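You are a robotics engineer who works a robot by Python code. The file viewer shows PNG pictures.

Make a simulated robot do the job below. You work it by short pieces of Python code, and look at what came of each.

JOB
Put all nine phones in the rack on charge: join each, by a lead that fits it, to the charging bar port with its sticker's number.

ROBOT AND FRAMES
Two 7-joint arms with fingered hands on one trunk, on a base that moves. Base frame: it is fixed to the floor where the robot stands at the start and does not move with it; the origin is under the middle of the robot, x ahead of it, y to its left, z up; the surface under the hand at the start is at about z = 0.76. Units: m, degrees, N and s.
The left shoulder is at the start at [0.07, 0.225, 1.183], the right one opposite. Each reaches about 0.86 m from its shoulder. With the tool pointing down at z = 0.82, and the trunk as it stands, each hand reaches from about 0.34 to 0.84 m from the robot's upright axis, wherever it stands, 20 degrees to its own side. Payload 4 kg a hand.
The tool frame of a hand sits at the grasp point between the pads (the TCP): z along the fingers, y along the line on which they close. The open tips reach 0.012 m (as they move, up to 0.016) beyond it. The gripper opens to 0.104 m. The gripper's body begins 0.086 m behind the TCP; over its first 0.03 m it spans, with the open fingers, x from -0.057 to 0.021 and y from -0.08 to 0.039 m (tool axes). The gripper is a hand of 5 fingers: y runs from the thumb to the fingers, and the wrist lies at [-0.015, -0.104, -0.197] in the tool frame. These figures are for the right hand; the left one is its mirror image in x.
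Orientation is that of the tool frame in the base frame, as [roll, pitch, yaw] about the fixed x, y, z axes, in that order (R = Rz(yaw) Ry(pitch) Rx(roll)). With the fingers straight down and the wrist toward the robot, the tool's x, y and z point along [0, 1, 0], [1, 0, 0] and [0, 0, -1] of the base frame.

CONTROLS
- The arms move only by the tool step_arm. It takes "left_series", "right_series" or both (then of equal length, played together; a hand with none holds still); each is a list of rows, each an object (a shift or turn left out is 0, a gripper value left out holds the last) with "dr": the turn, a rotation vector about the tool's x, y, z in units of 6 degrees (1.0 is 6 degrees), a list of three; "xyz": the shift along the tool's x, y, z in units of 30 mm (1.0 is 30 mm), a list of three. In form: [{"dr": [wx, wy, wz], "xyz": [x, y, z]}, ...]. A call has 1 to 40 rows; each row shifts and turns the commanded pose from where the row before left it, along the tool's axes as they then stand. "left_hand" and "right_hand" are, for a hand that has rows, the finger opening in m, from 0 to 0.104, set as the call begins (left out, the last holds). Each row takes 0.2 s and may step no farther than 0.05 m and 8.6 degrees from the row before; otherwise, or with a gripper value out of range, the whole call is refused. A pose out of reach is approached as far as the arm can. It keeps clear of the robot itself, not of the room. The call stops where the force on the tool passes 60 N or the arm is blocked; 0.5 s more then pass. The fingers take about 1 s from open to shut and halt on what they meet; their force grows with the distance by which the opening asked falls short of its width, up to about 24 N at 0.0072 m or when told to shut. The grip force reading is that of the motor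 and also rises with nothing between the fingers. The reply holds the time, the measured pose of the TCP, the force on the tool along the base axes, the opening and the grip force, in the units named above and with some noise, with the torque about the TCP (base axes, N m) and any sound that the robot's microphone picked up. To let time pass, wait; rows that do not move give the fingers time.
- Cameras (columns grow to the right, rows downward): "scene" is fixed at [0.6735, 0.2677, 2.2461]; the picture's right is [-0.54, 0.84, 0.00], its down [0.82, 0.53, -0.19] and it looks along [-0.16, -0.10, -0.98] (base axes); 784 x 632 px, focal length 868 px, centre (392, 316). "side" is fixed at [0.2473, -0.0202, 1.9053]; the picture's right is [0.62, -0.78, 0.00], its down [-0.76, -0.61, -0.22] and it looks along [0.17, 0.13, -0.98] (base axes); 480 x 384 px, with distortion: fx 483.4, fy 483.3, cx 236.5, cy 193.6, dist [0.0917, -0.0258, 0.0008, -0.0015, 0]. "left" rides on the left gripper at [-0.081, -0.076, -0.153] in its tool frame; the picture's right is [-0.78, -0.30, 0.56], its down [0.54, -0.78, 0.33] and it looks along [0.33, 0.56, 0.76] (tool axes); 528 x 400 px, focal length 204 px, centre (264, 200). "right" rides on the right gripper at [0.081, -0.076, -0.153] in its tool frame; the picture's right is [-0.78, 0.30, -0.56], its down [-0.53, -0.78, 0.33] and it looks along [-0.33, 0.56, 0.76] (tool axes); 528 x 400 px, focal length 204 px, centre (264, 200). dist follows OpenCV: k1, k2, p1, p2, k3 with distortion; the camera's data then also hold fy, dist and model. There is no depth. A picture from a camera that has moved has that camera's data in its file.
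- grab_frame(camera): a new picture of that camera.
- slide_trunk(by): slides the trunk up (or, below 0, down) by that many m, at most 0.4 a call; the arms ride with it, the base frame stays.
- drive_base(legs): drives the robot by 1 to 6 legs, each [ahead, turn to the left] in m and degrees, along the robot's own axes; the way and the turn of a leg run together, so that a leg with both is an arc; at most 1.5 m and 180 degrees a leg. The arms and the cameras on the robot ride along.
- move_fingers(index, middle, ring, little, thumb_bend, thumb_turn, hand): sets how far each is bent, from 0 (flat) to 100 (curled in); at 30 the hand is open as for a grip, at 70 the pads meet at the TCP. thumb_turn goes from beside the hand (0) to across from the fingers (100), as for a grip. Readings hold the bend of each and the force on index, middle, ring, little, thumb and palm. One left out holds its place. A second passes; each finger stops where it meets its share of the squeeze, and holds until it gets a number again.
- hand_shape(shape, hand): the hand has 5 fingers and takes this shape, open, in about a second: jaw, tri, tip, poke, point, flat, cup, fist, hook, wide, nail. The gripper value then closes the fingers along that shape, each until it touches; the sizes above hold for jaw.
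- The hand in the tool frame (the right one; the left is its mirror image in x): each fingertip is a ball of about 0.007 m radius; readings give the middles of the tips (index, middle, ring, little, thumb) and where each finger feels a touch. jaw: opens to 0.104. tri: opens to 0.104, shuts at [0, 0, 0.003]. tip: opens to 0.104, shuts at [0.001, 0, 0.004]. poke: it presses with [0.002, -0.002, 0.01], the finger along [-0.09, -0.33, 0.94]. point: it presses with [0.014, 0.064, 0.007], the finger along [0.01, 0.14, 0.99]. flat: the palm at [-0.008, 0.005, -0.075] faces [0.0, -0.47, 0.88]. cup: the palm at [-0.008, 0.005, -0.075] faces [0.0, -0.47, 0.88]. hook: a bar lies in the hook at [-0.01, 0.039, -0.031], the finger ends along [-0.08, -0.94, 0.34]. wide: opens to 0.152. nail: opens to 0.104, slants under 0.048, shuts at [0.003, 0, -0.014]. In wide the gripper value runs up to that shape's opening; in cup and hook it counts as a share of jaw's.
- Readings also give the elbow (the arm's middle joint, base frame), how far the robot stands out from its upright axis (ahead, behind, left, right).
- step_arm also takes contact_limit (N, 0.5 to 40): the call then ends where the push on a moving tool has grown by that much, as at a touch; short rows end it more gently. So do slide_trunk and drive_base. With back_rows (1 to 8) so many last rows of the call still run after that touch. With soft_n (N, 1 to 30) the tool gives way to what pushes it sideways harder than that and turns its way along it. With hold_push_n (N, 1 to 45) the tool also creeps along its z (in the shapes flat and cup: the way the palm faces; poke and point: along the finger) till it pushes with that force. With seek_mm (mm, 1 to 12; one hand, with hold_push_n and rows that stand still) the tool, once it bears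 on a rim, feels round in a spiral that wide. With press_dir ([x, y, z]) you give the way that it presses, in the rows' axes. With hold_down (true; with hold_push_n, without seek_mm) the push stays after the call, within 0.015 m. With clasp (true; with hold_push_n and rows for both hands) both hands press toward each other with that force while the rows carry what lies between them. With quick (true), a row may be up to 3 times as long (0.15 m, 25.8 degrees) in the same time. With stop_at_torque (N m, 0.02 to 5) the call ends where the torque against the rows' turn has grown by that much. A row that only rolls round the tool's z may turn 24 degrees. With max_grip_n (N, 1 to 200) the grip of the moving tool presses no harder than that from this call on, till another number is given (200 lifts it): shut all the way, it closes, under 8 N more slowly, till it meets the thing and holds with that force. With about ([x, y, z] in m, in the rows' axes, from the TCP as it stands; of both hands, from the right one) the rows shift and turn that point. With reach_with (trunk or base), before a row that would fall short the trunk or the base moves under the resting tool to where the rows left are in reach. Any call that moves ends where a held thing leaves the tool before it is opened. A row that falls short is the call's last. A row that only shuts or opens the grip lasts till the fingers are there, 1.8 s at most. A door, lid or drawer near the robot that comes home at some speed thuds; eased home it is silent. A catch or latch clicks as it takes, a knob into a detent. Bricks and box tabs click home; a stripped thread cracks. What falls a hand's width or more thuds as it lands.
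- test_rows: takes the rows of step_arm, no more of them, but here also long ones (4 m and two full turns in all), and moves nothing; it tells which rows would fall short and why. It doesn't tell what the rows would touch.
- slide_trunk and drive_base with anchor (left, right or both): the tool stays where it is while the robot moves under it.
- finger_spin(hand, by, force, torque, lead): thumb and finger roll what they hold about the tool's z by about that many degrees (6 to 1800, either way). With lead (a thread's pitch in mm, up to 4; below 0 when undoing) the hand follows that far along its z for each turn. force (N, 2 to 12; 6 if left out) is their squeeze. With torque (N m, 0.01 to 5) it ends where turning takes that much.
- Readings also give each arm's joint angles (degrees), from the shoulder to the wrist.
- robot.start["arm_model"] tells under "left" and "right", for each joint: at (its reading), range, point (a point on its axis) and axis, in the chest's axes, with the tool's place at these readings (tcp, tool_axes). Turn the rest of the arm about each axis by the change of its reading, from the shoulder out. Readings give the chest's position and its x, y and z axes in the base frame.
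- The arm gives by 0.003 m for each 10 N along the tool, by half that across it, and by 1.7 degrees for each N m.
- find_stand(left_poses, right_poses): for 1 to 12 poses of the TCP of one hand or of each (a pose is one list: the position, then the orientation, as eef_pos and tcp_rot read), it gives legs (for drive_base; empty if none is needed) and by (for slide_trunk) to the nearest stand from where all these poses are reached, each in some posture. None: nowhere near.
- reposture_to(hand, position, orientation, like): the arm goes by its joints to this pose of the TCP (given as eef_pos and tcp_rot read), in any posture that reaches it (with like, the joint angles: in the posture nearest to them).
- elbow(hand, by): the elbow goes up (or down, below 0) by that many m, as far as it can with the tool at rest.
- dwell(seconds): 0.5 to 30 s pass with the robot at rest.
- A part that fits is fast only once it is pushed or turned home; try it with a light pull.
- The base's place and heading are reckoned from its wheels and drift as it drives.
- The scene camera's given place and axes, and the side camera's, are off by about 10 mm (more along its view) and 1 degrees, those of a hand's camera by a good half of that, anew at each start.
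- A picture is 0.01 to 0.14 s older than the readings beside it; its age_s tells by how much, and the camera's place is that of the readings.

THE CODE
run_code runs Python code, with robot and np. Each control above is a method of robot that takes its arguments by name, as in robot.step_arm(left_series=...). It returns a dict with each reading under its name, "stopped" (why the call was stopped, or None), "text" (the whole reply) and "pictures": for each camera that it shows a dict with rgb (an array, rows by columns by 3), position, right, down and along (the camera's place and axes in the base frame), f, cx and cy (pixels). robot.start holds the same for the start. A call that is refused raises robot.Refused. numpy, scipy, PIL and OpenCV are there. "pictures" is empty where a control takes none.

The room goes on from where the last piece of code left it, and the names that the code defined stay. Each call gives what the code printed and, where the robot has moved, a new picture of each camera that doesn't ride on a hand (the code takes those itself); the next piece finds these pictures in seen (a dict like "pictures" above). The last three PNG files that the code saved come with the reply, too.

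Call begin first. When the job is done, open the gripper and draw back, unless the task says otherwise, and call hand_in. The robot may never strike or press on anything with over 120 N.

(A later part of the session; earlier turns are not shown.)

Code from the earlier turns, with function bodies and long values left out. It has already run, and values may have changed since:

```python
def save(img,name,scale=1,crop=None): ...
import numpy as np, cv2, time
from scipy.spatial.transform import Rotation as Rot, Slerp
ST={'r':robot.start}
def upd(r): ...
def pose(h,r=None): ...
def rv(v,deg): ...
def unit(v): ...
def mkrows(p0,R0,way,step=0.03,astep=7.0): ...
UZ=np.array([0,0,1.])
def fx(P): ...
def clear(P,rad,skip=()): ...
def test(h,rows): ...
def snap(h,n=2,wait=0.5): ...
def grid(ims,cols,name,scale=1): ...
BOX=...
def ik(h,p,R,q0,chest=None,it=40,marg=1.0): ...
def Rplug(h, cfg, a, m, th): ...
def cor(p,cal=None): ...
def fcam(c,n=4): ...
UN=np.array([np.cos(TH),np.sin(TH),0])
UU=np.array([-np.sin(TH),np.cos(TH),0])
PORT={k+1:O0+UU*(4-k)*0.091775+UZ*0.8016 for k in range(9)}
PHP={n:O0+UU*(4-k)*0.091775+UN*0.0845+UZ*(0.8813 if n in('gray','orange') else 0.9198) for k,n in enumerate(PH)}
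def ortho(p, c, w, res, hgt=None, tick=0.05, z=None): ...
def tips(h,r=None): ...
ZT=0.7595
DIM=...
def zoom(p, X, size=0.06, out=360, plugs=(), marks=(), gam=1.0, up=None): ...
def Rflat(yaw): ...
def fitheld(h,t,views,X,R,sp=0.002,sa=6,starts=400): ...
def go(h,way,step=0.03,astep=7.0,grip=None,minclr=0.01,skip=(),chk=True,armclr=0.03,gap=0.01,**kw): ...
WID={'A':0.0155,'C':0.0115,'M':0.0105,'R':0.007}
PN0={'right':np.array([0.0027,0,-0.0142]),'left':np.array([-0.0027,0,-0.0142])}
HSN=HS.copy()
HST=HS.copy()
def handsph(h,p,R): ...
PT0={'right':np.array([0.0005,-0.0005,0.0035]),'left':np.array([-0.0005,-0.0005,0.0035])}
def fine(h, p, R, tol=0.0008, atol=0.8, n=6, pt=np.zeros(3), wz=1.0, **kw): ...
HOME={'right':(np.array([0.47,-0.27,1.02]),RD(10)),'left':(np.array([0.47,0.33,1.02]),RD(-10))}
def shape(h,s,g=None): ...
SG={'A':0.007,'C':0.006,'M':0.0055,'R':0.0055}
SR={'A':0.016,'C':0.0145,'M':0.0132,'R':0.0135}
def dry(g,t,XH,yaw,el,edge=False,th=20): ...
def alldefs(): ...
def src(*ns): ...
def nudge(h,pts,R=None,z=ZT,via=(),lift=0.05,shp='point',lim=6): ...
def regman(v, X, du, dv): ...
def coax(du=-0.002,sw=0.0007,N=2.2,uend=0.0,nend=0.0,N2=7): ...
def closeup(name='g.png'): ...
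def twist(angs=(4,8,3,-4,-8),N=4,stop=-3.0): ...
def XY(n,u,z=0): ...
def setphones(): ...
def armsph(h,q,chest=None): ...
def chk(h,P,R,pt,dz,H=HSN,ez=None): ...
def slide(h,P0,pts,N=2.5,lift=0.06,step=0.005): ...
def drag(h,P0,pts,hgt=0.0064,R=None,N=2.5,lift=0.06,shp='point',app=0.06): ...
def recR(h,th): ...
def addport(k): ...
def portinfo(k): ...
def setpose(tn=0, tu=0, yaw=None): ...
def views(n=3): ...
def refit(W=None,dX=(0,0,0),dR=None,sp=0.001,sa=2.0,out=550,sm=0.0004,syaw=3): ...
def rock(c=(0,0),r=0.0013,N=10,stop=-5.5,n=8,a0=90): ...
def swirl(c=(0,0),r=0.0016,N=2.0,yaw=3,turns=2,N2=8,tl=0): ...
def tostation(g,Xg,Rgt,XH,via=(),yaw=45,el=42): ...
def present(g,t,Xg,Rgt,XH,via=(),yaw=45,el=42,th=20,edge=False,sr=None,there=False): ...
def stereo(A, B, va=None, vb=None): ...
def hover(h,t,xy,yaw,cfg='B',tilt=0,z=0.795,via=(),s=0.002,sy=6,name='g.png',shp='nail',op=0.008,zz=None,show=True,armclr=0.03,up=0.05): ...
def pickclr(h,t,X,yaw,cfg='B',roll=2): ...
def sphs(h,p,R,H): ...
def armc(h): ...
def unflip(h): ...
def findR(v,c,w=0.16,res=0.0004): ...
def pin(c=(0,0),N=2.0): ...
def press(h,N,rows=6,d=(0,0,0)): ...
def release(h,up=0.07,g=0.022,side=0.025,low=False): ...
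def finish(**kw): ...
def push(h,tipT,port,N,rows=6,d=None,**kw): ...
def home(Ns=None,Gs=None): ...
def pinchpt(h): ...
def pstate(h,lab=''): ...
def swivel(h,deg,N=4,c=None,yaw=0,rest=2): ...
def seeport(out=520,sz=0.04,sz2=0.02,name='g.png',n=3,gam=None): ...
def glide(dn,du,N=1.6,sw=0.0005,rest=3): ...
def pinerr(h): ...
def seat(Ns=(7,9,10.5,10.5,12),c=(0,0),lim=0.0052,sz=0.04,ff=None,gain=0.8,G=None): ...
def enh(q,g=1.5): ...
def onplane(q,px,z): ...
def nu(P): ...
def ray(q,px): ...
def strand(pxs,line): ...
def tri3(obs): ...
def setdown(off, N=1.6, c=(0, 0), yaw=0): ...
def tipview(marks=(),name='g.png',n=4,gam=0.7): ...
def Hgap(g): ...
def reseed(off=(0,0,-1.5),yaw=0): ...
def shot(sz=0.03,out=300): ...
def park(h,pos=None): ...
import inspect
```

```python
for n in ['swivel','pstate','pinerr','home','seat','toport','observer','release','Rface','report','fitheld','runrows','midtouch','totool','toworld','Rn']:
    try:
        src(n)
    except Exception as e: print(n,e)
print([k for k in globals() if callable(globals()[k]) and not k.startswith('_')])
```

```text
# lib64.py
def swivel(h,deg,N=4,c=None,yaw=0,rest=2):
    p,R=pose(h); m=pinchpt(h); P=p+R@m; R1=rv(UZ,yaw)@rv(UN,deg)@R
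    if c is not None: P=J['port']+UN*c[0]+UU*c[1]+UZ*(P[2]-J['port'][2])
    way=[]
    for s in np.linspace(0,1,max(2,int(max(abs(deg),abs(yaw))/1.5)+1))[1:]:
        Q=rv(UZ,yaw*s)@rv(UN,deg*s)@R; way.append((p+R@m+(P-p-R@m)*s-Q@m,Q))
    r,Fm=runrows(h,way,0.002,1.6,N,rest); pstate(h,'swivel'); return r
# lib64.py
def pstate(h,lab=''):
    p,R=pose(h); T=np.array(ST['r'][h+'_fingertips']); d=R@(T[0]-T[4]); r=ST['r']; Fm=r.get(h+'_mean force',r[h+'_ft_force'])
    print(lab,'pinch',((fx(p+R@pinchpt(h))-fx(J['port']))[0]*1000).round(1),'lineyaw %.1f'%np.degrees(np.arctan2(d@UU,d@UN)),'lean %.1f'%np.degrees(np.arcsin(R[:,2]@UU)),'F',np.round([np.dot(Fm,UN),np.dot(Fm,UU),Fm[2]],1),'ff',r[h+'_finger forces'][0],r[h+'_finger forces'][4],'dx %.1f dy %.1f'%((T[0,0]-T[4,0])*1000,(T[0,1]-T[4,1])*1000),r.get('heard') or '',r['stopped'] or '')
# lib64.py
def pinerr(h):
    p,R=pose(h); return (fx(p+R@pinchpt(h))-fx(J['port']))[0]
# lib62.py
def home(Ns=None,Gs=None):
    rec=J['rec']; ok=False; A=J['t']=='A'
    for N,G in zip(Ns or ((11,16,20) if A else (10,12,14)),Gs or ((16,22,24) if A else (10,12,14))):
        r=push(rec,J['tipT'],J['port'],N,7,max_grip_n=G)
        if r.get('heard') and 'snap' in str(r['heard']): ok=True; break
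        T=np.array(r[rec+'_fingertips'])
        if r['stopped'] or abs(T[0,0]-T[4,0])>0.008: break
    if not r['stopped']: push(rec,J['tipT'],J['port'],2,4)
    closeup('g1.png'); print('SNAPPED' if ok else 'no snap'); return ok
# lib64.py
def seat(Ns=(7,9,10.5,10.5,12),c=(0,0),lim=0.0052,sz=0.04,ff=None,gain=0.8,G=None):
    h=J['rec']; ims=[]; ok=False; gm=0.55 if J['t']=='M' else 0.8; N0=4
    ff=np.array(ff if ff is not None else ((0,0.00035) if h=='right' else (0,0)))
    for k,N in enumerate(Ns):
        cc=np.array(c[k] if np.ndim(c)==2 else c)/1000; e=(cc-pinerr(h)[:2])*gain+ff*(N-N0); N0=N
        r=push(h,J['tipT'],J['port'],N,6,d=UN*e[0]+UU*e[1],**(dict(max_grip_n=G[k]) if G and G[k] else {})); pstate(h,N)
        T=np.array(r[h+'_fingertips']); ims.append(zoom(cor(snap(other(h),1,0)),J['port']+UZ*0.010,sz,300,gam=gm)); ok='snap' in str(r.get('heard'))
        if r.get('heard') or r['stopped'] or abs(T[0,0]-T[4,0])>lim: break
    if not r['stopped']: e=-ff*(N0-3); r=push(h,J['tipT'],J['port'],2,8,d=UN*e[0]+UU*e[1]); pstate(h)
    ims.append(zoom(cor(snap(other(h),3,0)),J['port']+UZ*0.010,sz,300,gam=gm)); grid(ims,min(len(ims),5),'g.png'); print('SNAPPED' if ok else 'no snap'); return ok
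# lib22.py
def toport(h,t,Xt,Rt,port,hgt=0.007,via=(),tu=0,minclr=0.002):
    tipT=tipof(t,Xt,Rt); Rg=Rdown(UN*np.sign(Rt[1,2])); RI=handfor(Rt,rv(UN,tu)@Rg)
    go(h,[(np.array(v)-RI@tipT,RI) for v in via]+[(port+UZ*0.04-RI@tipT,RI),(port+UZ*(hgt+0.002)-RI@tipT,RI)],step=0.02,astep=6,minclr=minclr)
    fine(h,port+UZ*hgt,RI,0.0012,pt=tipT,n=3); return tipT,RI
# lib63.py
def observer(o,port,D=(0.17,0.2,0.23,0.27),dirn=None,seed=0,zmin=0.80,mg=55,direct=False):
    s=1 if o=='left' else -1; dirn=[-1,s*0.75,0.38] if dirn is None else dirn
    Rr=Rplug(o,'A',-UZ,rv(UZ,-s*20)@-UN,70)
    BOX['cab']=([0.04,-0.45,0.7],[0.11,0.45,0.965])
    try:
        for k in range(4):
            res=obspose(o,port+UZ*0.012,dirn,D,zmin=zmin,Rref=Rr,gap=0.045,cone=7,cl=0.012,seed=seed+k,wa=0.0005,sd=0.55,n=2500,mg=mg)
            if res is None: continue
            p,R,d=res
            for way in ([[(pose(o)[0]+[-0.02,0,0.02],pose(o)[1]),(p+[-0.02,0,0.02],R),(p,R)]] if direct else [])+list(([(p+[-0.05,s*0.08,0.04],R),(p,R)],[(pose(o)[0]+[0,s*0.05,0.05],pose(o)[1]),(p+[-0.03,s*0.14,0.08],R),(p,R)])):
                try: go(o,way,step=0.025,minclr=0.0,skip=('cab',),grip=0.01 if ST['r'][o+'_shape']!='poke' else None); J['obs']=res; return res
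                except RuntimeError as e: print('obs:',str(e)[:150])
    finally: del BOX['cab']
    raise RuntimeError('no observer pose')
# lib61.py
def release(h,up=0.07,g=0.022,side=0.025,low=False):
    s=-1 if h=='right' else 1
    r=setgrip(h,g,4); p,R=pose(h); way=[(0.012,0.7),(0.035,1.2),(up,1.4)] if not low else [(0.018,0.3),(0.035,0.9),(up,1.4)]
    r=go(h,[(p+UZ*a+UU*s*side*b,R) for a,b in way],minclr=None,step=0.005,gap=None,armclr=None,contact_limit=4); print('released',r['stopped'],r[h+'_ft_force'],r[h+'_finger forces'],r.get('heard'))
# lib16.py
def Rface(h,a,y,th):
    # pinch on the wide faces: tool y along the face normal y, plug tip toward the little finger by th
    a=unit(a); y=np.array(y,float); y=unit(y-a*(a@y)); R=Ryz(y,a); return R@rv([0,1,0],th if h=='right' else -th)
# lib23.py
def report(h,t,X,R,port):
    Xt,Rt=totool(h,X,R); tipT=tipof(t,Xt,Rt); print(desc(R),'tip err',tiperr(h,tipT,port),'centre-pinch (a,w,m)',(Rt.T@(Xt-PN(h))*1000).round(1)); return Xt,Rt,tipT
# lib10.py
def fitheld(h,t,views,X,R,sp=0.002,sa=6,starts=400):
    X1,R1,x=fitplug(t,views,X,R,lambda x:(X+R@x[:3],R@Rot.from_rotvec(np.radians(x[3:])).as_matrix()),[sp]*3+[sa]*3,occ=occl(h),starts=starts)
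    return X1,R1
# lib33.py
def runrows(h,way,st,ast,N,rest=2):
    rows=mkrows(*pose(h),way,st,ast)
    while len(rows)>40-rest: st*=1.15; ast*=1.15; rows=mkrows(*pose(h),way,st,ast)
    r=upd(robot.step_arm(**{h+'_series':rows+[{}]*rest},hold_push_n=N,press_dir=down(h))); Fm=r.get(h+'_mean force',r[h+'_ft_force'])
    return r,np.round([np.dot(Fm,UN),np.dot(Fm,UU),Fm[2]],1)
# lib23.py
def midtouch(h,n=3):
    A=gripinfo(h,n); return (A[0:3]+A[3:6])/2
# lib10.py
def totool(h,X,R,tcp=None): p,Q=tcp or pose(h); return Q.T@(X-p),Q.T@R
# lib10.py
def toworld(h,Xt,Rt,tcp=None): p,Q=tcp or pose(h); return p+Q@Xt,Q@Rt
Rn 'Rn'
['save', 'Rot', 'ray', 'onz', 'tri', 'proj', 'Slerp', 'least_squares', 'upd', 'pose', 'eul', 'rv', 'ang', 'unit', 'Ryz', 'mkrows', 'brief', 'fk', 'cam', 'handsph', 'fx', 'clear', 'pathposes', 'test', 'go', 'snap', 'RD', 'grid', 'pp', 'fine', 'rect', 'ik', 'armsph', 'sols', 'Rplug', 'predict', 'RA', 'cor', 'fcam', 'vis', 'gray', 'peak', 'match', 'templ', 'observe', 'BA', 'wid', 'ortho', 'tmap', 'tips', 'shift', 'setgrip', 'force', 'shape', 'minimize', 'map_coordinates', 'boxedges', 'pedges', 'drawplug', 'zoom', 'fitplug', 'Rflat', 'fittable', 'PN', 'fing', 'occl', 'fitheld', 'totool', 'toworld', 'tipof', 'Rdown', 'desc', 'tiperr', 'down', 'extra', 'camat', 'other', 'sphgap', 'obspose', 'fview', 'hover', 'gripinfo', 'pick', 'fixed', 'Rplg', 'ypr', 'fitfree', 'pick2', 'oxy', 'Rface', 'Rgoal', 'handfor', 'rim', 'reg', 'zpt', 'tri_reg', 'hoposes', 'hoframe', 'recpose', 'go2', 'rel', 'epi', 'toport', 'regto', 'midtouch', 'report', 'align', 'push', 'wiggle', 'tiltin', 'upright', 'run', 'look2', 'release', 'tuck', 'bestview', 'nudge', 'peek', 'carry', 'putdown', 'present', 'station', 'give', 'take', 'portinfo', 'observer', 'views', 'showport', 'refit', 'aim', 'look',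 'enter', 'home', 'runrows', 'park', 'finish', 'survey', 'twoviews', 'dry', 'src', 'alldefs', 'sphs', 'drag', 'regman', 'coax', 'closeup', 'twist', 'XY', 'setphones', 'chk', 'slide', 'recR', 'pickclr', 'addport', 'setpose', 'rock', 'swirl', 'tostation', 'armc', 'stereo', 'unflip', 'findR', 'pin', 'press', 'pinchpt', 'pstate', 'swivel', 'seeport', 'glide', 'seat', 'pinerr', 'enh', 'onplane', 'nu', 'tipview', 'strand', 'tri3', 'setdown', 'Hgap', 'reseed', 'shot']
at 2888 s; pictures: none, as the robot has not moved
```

```python
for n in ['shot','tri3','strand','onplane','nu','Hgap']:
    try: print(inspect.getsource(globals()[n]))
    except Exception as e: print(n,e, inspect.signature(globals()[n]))
ims=[]
for i in range(3):
    upd(robot.dwell(seconds=2.0))
    a=cor(fcam('scene',2)); b=cor(fcam('side',2))
    ims+=[zoom(a,np.array([0.28,0.05,0.76]),0.35,400,up=[1,0,0]),zoom(b,np.array([0.28,0.05,0.76]),0.35,400,up=[1,0,0])]
grid(ims[::2]+ims[1::2],3,'g.png')
v=cor(snap('left',2,0)); save(v['rgb'],'g1.png',2)
```

```text
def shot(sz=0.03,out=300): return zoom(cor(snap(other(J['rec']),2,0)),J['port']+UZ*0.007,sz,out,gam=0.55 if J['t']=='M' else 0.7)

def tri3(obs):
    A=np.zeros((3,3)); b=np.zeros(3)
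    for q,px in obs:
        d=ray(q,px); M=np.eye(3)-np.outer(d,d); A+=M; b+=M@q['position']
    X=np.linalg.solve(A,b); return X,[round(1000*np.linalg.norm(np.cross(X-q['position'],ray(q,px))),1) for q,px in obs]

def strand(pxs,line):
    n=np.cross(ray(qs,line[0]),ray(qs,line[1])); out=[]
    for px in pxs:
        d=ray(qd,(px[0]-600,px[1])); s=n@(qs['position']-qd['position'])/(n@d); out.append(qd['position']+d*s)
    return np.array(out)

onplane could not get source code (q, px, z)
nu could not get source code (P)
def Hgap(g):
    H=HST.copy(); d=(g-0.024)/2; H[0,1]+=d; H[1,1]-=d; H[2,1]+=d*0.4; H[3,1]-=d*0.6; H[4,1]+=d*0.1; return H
at 2894 s; pictures: scene, side, g.png, g1.png
```

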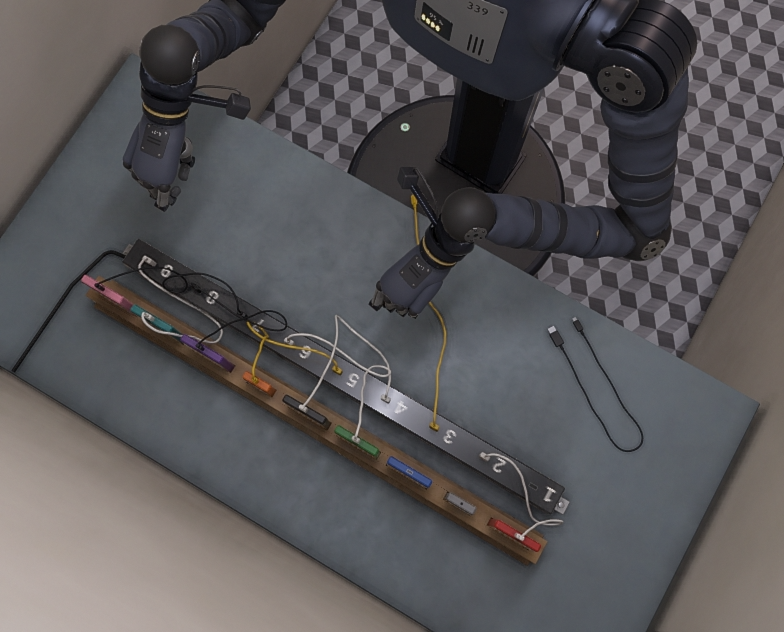

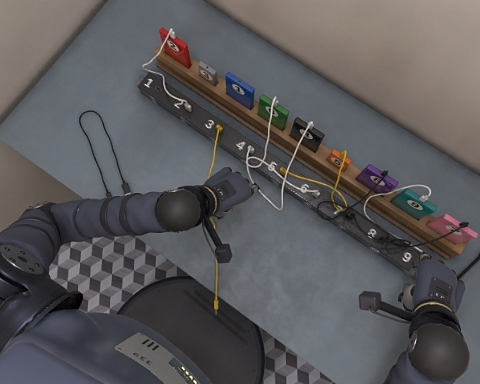

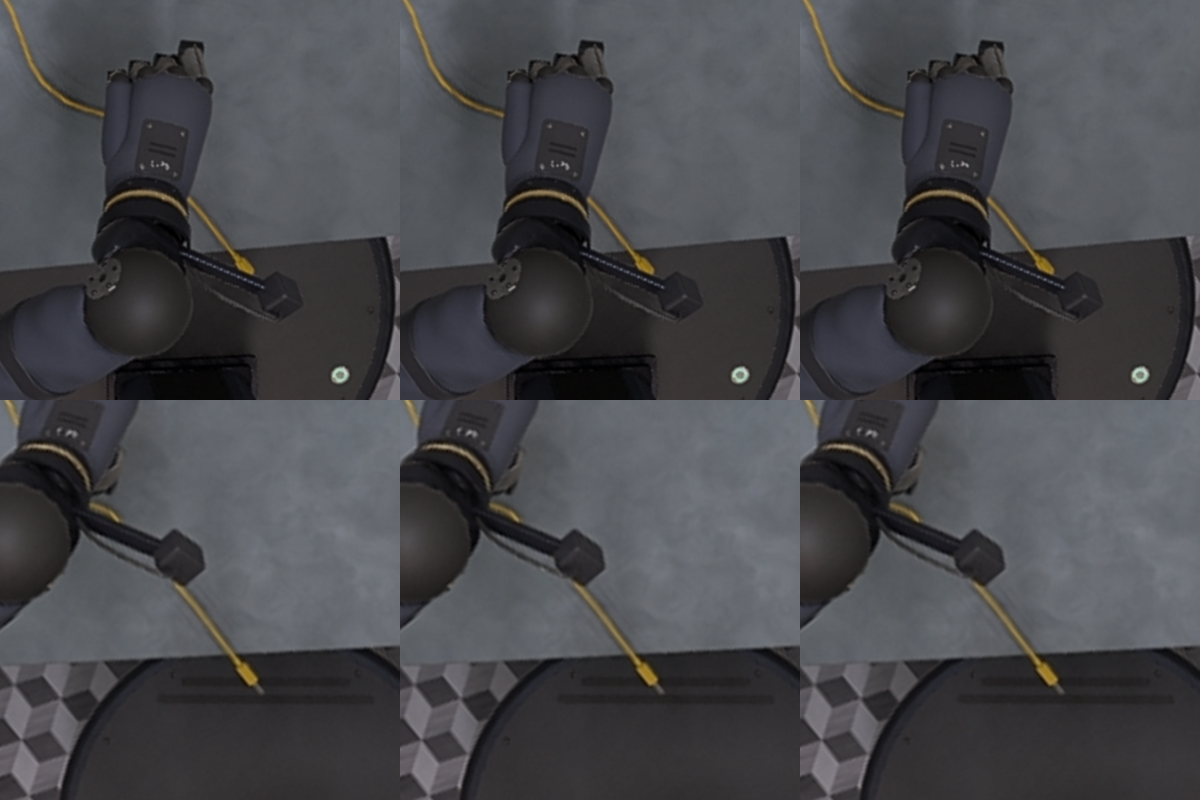

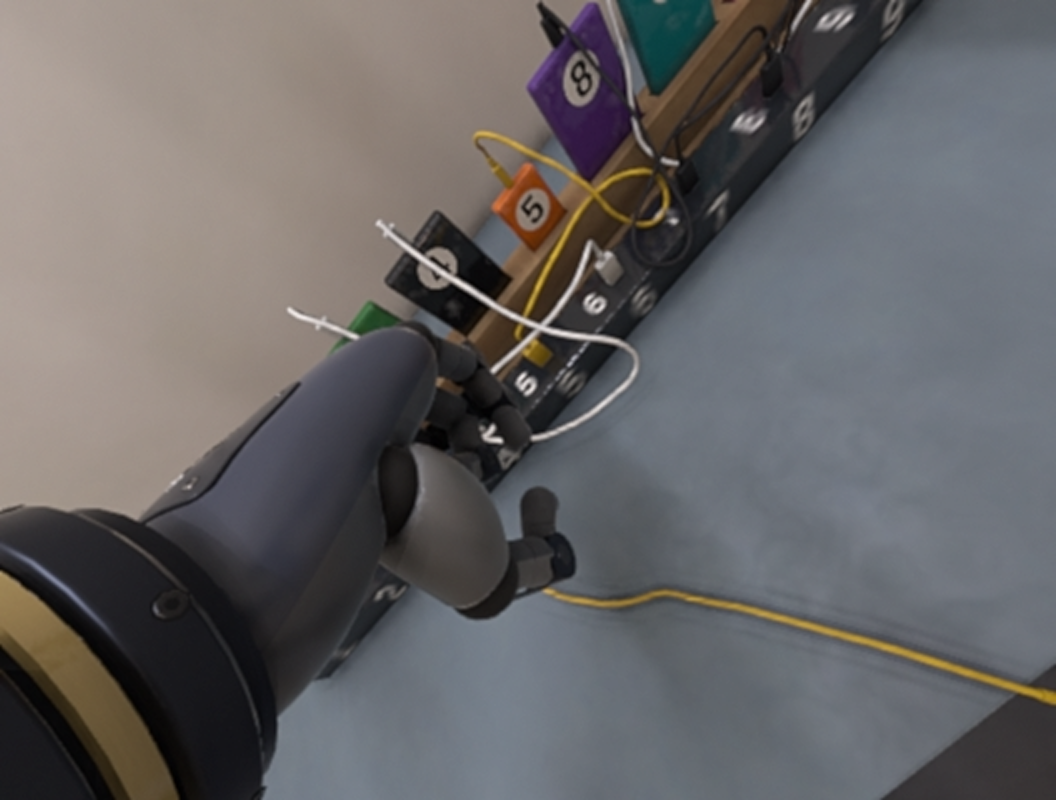

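```python
a=cor(fcam('scene',4)); b=cor(fcam('side',4))
C=np.array([0.222,-0.02,0.76])
qa=zoom(a,C,0.12,480,up=[1,0,0]); qb=zoom(b,C,0.12,480,up=[1,0,0])
grid([ortho(a,C,0.15,0.0003),ortho(b,C,0.15,0.0003)],2,'g.png')
for yaw in (-145,):
  for th in (70,60,50):
    aa=Rflat(yaw)[:,0]; R=Rplug('left','A',aa,UZ,th); p=C-R@PT0['left']
    q,e=ik('left',p,R,ST['r']['left_joint angles'],it=80); print(th,q.round(),round(e,4),clear(*handsph('left',p,R)),clear(*armsph('left',q)))
    print(test('left',mkrows(*pose('left'),[(p+UZ*0.08,R),(p,R)],0.04,8)))
src('handsph'); src('sphs'); src('clear'); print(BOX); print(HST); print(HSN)
```

```text
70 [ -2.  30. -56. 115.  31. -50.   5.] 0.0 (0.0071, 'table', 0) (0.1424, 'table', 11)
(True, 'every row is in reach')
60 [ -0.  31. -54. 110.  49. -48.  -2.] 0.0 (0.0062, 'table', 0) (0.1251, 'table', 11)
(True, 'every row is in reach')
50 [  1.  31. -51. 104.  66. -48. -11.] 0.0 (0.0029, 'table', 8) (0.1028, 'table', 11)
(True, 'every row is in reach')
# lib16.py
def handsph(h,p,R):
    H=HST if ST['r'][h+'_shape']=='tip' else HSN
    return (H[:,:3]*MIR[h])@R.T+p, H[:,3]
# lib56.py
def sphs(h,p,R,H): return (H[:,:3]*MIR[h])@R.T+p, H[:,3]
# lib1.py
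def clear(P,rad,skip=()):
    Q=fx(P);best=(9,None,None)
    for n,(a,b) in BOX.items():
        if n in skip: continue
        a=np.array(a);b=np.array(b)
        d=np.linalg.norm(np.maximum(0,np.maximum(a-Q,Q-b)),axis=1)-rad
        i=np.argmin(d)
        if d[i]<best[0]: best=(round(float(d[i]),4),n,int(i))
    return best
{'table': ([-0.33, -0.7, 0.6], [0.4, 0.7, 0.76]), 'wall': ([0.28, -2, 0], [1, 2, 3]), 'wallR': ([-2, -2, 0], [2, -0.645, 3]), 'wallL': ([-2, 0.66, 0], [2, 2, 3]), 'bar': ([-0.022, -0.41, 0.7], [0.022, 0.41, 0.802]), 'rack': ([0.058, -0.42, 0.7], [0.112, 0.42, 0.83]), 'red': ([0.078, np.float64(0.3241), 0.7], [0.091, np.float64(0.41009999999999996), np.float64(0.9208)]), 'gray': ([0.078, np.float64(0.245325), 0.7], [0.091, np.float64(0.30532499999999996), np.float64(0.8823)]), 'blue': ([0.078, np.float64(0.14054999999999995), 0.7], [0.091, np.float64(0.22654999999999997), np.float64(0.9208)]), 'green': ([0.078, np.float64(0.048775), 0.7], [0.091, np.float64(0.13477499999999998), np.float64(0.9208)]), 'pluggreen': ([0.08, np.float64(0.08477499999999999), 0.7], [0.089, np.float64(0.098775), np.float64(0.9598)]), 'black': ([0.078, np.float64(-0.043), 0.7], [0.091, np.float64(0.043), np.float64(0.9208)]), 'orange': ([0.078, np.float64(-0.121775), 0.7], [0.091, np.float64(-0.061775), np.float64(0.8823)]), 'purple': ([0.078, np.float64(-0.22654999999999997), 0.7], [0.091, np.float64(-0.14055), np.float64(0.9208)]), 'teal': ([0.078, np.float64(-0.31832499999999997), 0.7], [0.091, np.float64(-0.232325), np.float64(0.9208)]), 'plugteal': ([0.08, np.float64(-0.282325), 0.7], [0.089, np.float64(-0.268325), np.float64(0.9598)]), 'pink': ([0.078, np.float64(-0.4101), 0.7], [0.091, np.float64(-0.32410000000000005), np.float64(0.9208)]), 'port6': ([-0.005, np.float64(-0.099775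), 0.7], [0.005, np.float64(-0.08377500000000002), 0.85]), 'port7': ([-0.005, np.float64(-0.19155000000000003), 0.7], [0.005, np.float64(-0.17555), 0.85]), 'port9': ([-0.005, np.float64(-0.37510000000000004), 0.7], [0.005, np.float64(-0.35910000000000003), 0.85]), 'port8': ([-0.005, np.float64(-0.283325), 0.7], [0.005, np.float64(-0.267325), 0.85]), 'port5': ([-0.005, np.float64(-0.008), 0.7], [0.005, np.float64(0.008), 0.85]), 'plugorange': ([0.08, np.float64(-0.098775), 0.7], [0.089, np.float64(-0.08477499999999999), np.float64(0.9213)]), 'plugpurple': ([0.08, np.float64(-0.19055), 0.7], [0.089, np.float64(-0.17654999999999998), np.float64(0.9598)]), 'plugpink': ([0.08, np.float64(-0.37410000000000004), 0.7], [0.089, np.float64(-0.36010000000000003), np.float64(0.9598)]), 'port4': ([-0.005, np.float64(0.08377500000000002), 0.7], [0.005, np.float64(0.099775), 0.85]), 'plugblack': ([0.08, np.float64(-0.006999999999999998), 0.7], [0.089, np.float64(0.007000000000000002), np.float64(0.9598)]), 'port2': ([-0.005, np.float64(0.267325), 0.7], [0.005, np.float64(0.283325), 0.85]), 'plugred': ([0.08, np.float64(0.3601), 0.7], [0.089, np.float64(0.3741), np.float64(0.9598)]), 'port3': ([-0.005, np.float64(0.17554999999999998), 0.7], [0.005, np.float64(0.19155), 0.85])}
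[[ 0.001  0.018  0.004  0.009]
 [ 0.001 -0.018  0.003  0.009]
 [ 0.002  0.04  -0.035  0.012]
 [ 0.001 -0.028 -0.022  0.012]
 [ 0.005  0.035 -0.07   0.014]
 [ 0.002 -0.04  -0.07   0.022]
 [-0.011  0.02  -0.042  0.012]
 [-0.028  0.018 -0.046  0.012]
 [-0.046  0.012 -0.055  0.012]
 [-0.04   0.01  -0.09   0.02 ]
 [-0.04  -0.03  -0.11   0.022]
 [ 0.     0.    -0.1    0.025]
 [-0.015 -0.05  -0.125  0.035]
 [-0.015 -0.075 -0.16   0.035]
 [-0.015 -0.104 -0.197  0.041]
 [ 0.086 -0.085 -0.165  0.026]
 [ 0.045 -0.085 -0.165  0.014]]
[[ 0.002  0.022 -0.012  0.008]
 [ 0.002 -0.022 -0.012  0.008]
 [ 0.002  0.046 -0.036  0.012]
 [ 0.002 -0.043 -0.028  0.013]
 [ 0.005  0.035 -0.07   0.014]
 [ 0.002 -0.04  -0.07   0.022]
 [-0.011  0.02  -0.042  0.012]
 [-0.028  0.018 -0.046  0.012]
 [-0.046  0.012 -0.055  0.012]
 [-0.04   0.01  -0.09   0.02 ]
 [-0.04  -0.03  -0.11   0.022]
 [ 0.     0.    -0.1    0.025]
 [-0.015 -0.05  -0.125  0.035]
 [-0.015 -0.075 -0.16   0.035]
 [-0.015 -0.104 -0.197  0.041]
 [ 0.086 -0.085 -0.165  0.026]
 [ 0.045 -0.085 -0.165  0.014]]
at 2894 s; pictures: scene, side, g.png
```

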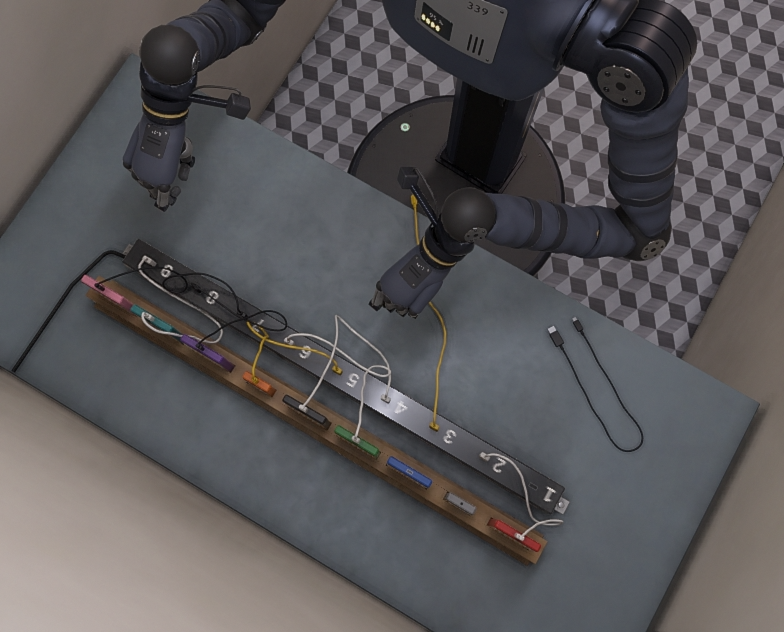

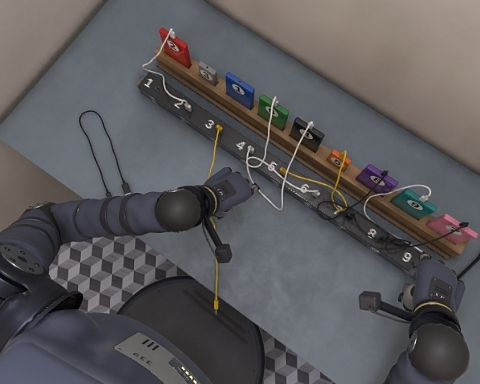

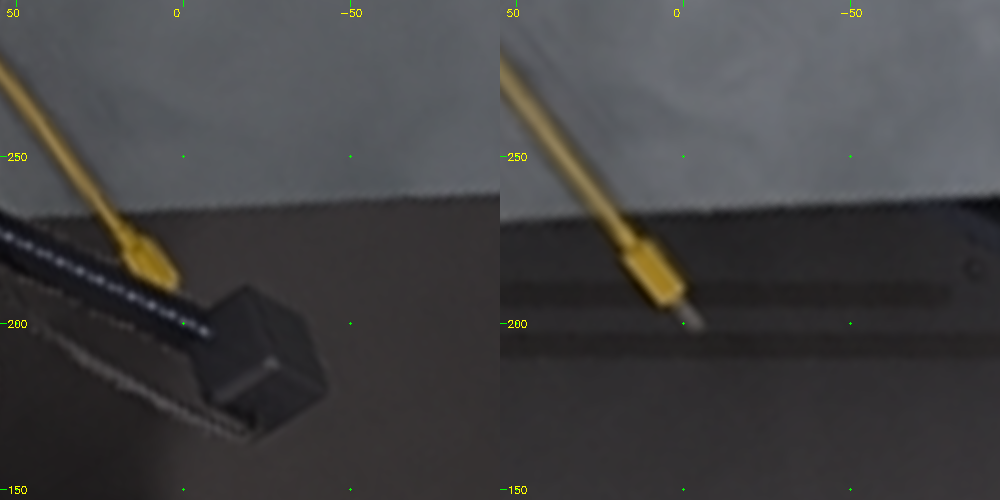

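```python
C=np.array([0.216,0.009,0.760]); yw=-143; aa=Rflat(yw)[:,0]
shape('left','tip',0.018)
R=Rplug('left','A',aa,UZ,60); p=C-R@PT0['left']
go('left',[(p+UZ*0.13+[0.05,0.03,0],R),(p+UZ*0.05+R[:,1]*0.05,R)],step=0.025,minclr=0.01)
v1=cor(snap('left',3))
R2=Rplug('left','A',aa,UZ,80); p2=C-R2@PT0['left']
go('left',[(p2+UZ*0.04+aa*0.01,R2)],step=0.02,minclr=0.01)
v2=cor(snap('left',3))
go('left',[(p+UZ*0.03,R)],step=0.02,minclr=0.01)
v3=cor(snap('left',3))
R0=Rflat(yw)@rv([0,1,0],8)
X1,R1=fitheld('left','R',[v1,v2,v3],C,R0,0.003,12,starts=500)
print(X1,np.degrees(Rot.from_matrix(Rflat(yw).T@R1).as_rotvec()))
grid([zoom(v,X1,0.07,400,[('R',X1,R1)],gam=0.7) for v in (v1,v2,v3)]+[zoom(v,X1,0.07,400,gam=0.7) for v in (v1,v2,v3)],3,'g.png')
```

```text
[0.2153 0.0092 0.7606] [-14.4014   4.0808   0.5124]
at 2904 s; pictures: scene, side, g.png
```

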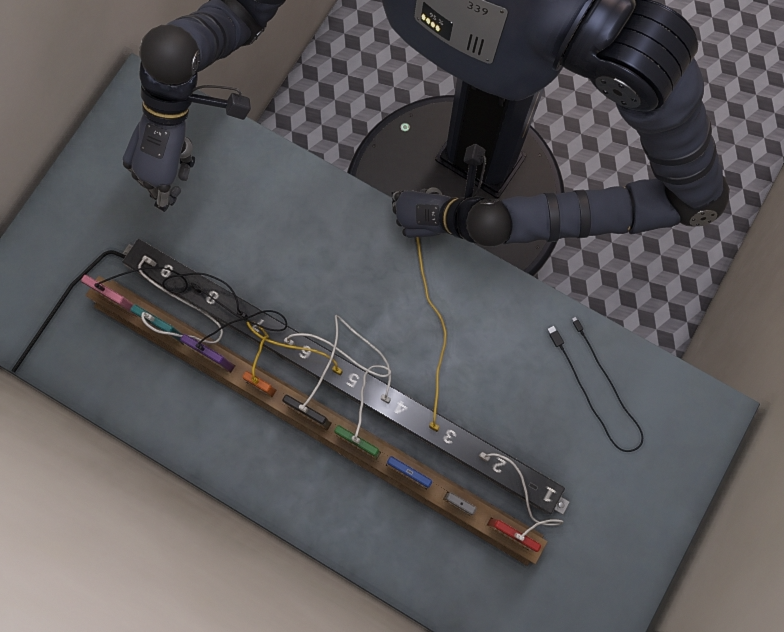

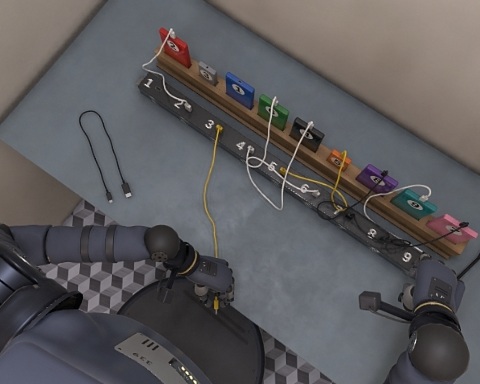

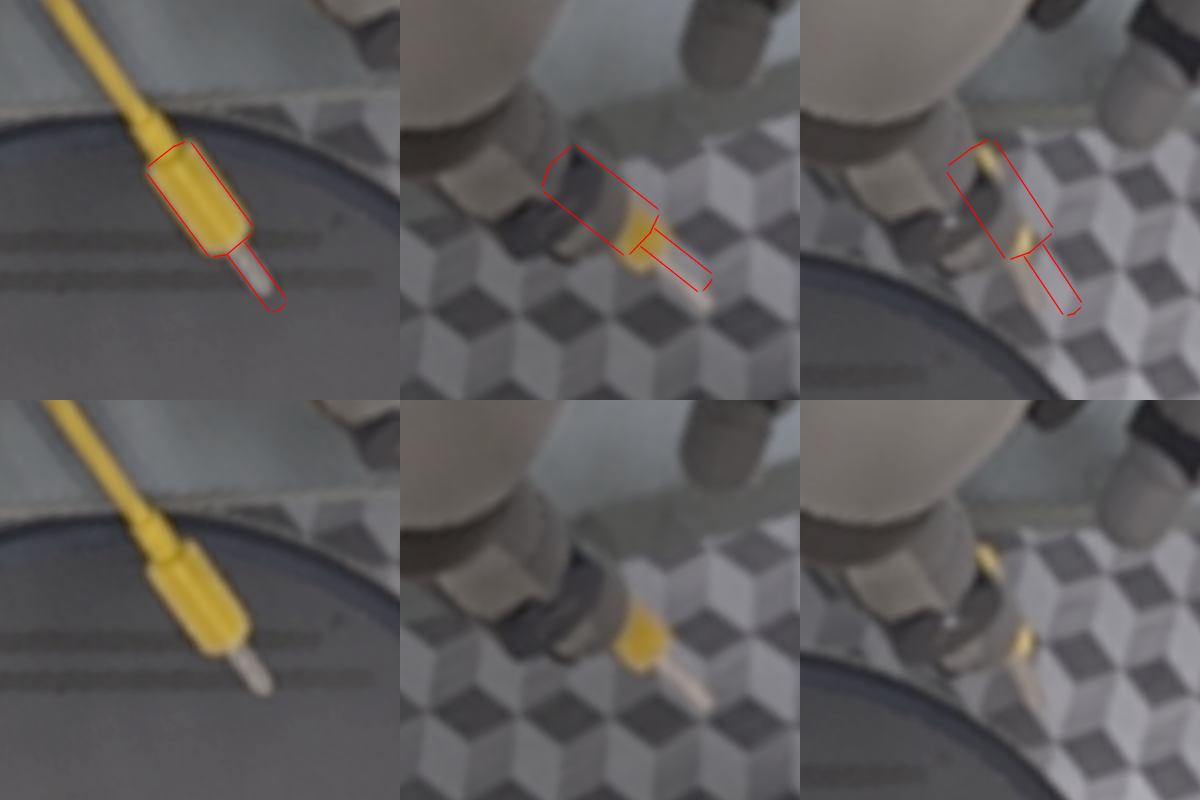

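```python
Q=[zoom(v,X1,0.07,400) for v in (v1,v2,v3)]
root,e=tri3([(Q[0],(236,250)),(Q[1],(258,254)),(Q[2],(222,258))]); print(root,e)
tp,e=tri3([(Q[0],(264,291)),(Q[1],(310,303)),(Q[2],(240,305))]); print(tp,e, np.linalg.norm(tp-root))
R2=Rplug('left','A',aa,UZ,85); p2=C-R2@PT0['left']
go('left',[(p+UZ*0.05,R),(p2+UZ*0.035+R2[:,1]*0.06+aa*0.03,R2)],step=0.02,minclr=0.01)
v4=cor(snap('left',3))
go('left',[(p+UZ*0.04-aa*0.06+R[:,1]*0.01,R)],step=0.02,minclr=0.01)
v5=cor(snap('left',3))
print([v['position'] for v in (v1,v2,v3,v4,v5)])
Q=[zoom(v,root,0.07,400,gam=0.7,marks=[root,tp]) for v in (v1,v2,v3,v4,v5)]
grid(Q,3,'g.png')
```

```text
[0.2063 0.0013 0.751 ] [np.float64(0.4), np.float64(0.8), np.float64(0.5)]
[ 0.1983 -0.006   0.7411] [np.float64(1.1), np.float64(1.8), np.float64(0.8)] 0.014658790864406922
[array([0.2152, 0.0304, 0.9888]), array([0.124 , 0.0312, 0.9715]), array([0.1815, 0.0749, 0.9678]), array([ 0.133 , -0.0397,  0.9624]), array([0.2335, 0.1011, 0.9773])]
at 2908 s; pictures: scene, side, g.png
```

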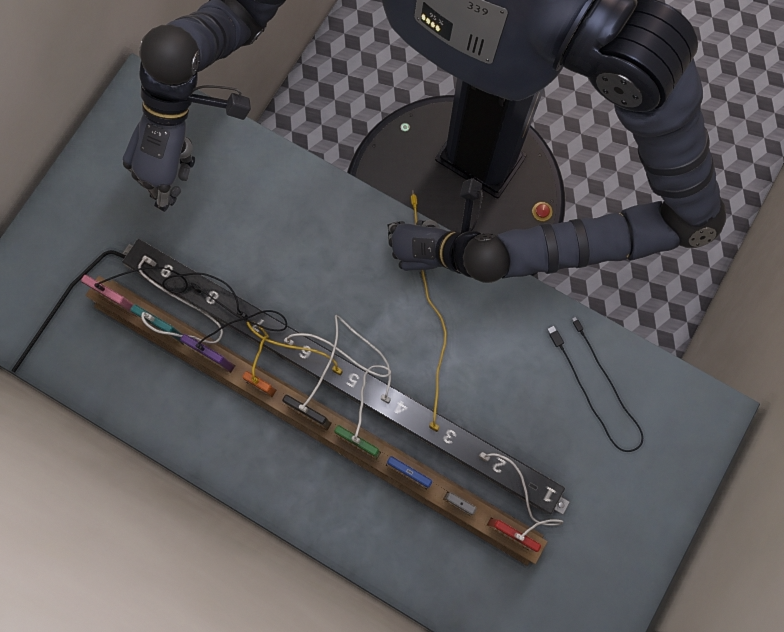

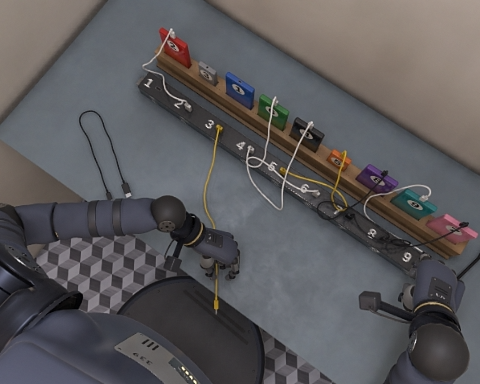

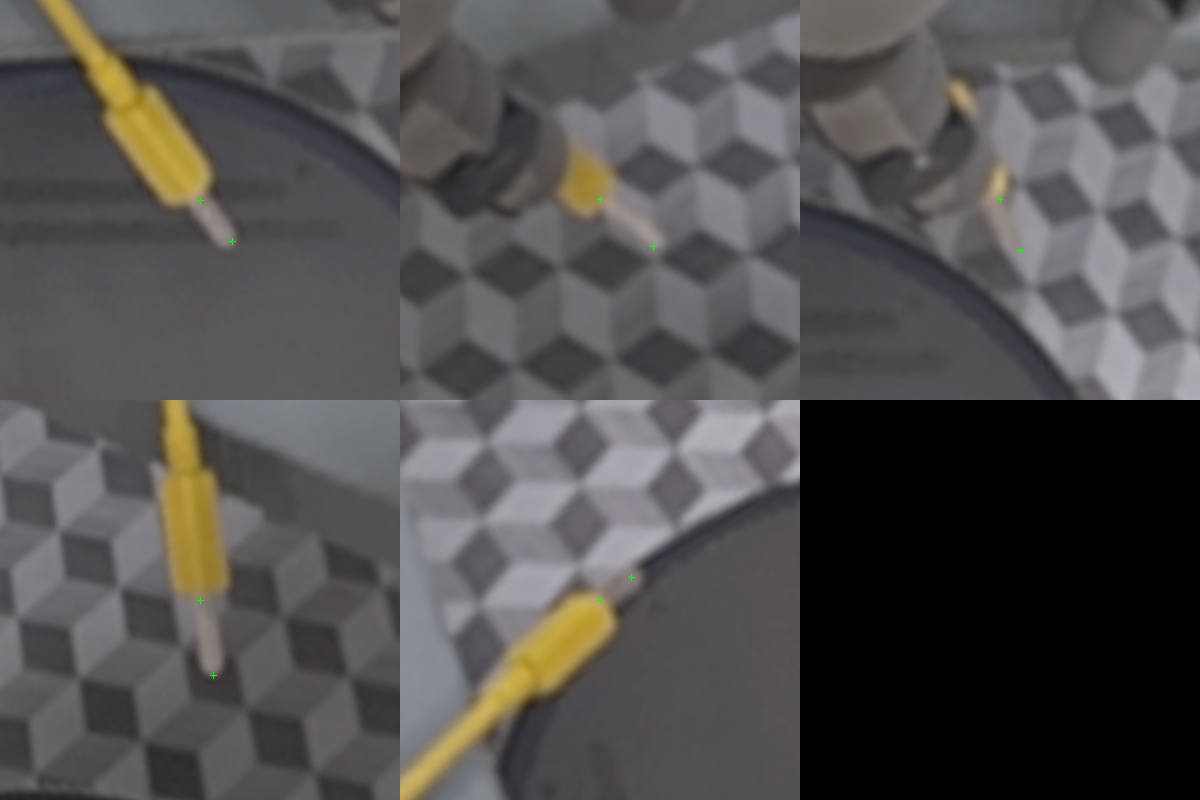

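```python
R0=Rflat(-142)@rv([0,1,0],28); X0=root-R0[:,0]*0.010
X1,R1=fitheld('left','R',[v1,v4,v5],X0,R0,0.002,12,starts=900)
print(X1,R1[:,0],np.degrees(Rot.from_matrix(R0.T@R1).as_rotvec()))
grid([zoom(v,X1,0.06,400,[('R',X1,R1)],gam=0.7) for v in (v1,v2,v3,v4,v5)]+[zoom(v4,X1,0.035,400,gam=1)],3,'g.png')
```

```text
[0.215  0.0081 0.7538] [-0.7412 -0.5832 -0.3324] [-20.6219  -8.526   -1.3621]
at 2908 s; pictures: g.png
```

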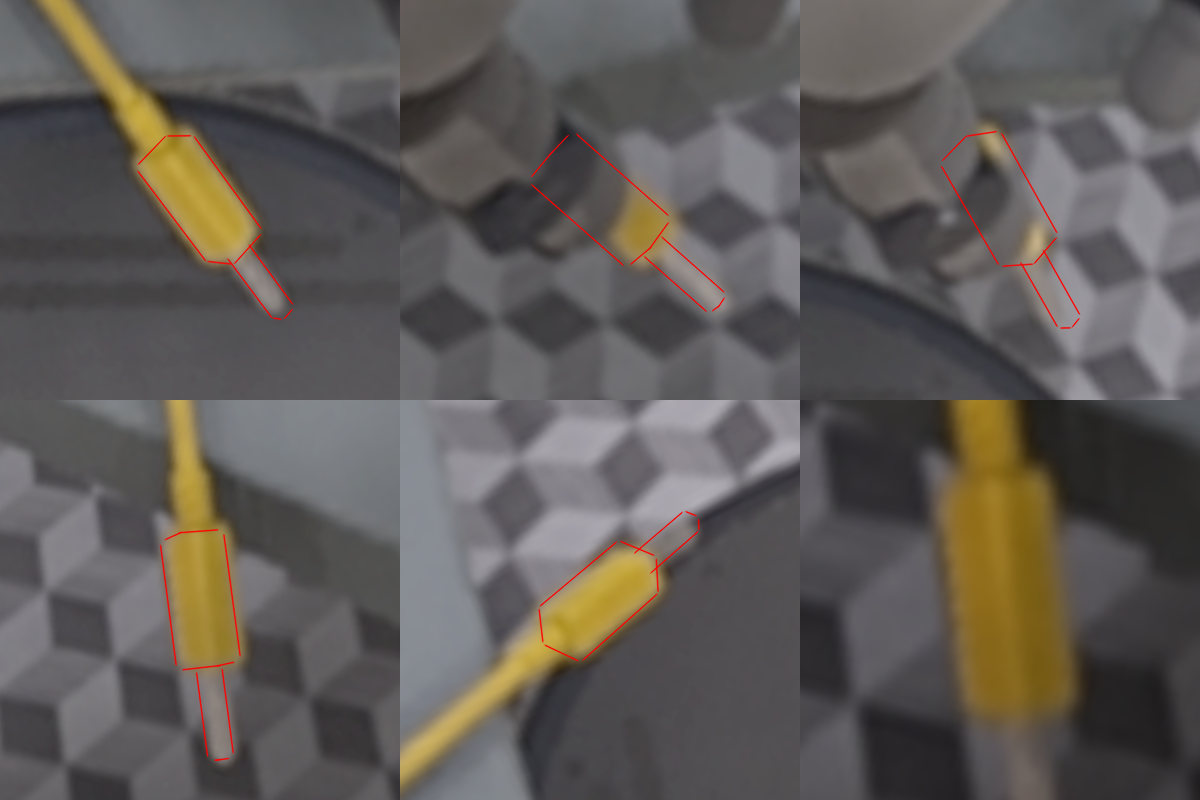

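```python
XY_=X1.copy(); a=R1[:,0]; m0=unit(UZ-a*a[2]); m=rv(a,25)@m0; RY=np.stack([a,np.cross(m,a),m],1)
R=Rplug('left','A',a,m,44); G=XY_-a*0.004
print(R[:,1],R[:,2])
p=G-R@PT0['left']; q,e=ik('left',p,R,ST['r']['left_joint angles'],it=80); print(q.round(),e,clear(*armsph('left',q)))
P,rad=handsph('left',p,R); Qf=fx(P); d=np.hypot(np.maximum(0,(0.2335-0.052*P[:,1])-P[:,0]),np.maximum(0,P[:,2]-ZT))-rad; print((d*1000).round())
go('left',[(p+UZ*0.06-a*0.03,R),(p+m*0.03,R)],step=0.02,minclr=0.003,grip=0.019)
fine('left',G+m*0.018,R,0.001,1.2,pt=PT0['left'],n=3)
r=go('left',[(p+m*0.008,R),(p+m*0.001,R)],step=0.004,minclr=None,contact_limit=2.5)
print(fine('left',G,R,0.0008,1.2,pt=PT0['left'],n=4,contact_limit=2.5),tips('left')[[0,4]],ST['r']['left_finger forces'],ST['r']['left_ft_force'])
v=cor(snap('left',3)); grid([zoom(v,XY_,0.06,450,[('R',XY_,RY)],gam=0.7),zoom(v,XY_,0.06,450,gam=0.7)],2,'g.png')
```

```text
[ 0.4501 -0.7991  0.3986] [-0.1872 -0.5208 -0.8329]
[-10.  38. -48. 106.  91. -30. -61.] 6.517644063717621e-06 (0.0739, 'table', 11)
[ -1.  13.  32.  10.  59.  23.  25.  21.  19.  42.  41.  57.  42.  61.  74. 136. 117.]
0.7 [[ 0.2246 -0.0032  0.7617]
 [ 0.211   0.0232  0.7481]] [0.0, 0.0, 0.1, 0.0, 0.0, 0.0] [-0.6, -0.3, 0.0]
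at 2914 s; pictures: scene, side, g.png
```

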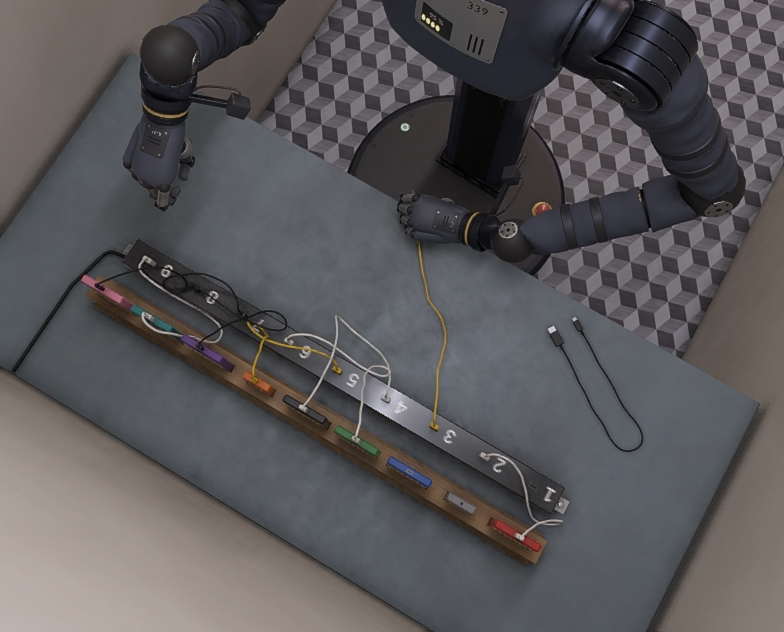

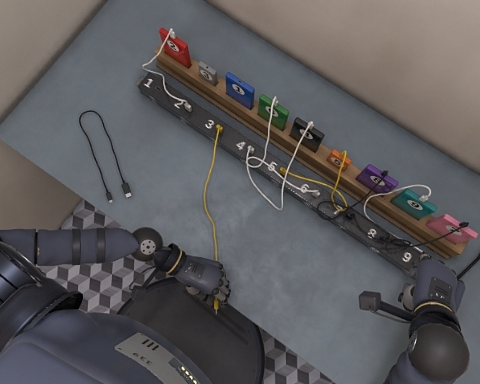

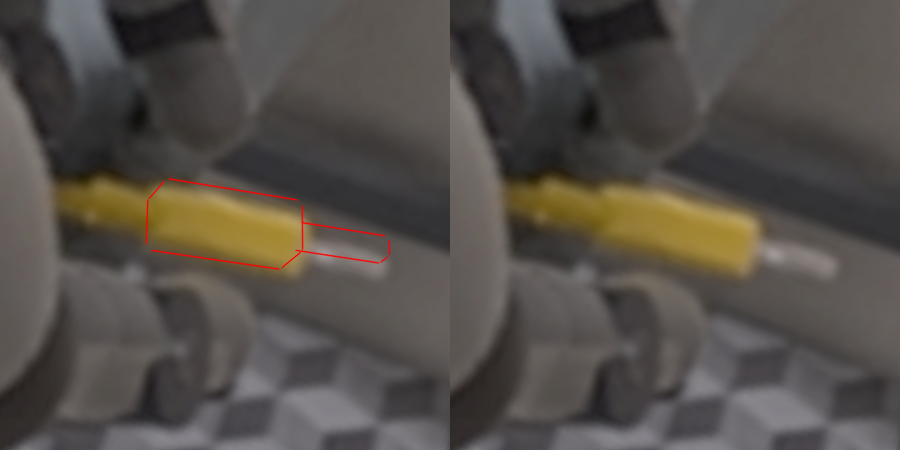

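```python
v6=v
X2,R2=fitheld('left','R',[v1,v4,v5,v6,v6],XY_,RY,0.002,8,starts=900)
print(X2,R2[:,0],(RY.T@(X2-XY_)*1000).round(1),np.degrees(Rot.from_matrix(RY.T@R2).as_rotvec()))
Q=[zoom(v,X2,0.05,400,gam=0.7) for v in (v1,v4,v5,v6)]
grid([zoom(v,X2,0.05,400,[('R',X2,R2)],gam=0.7) for v in (v1,v4,v5,v6)]+Q,4,'g.png')
```

```text
[0.2152 0.0083 0.7538] [-0.7708 -0.5935 -0.2315] [-0.2 -0.  -0. ] [ 8.1688 -5.5602  2.4193]
at 2914 s; pictures: g.png
```

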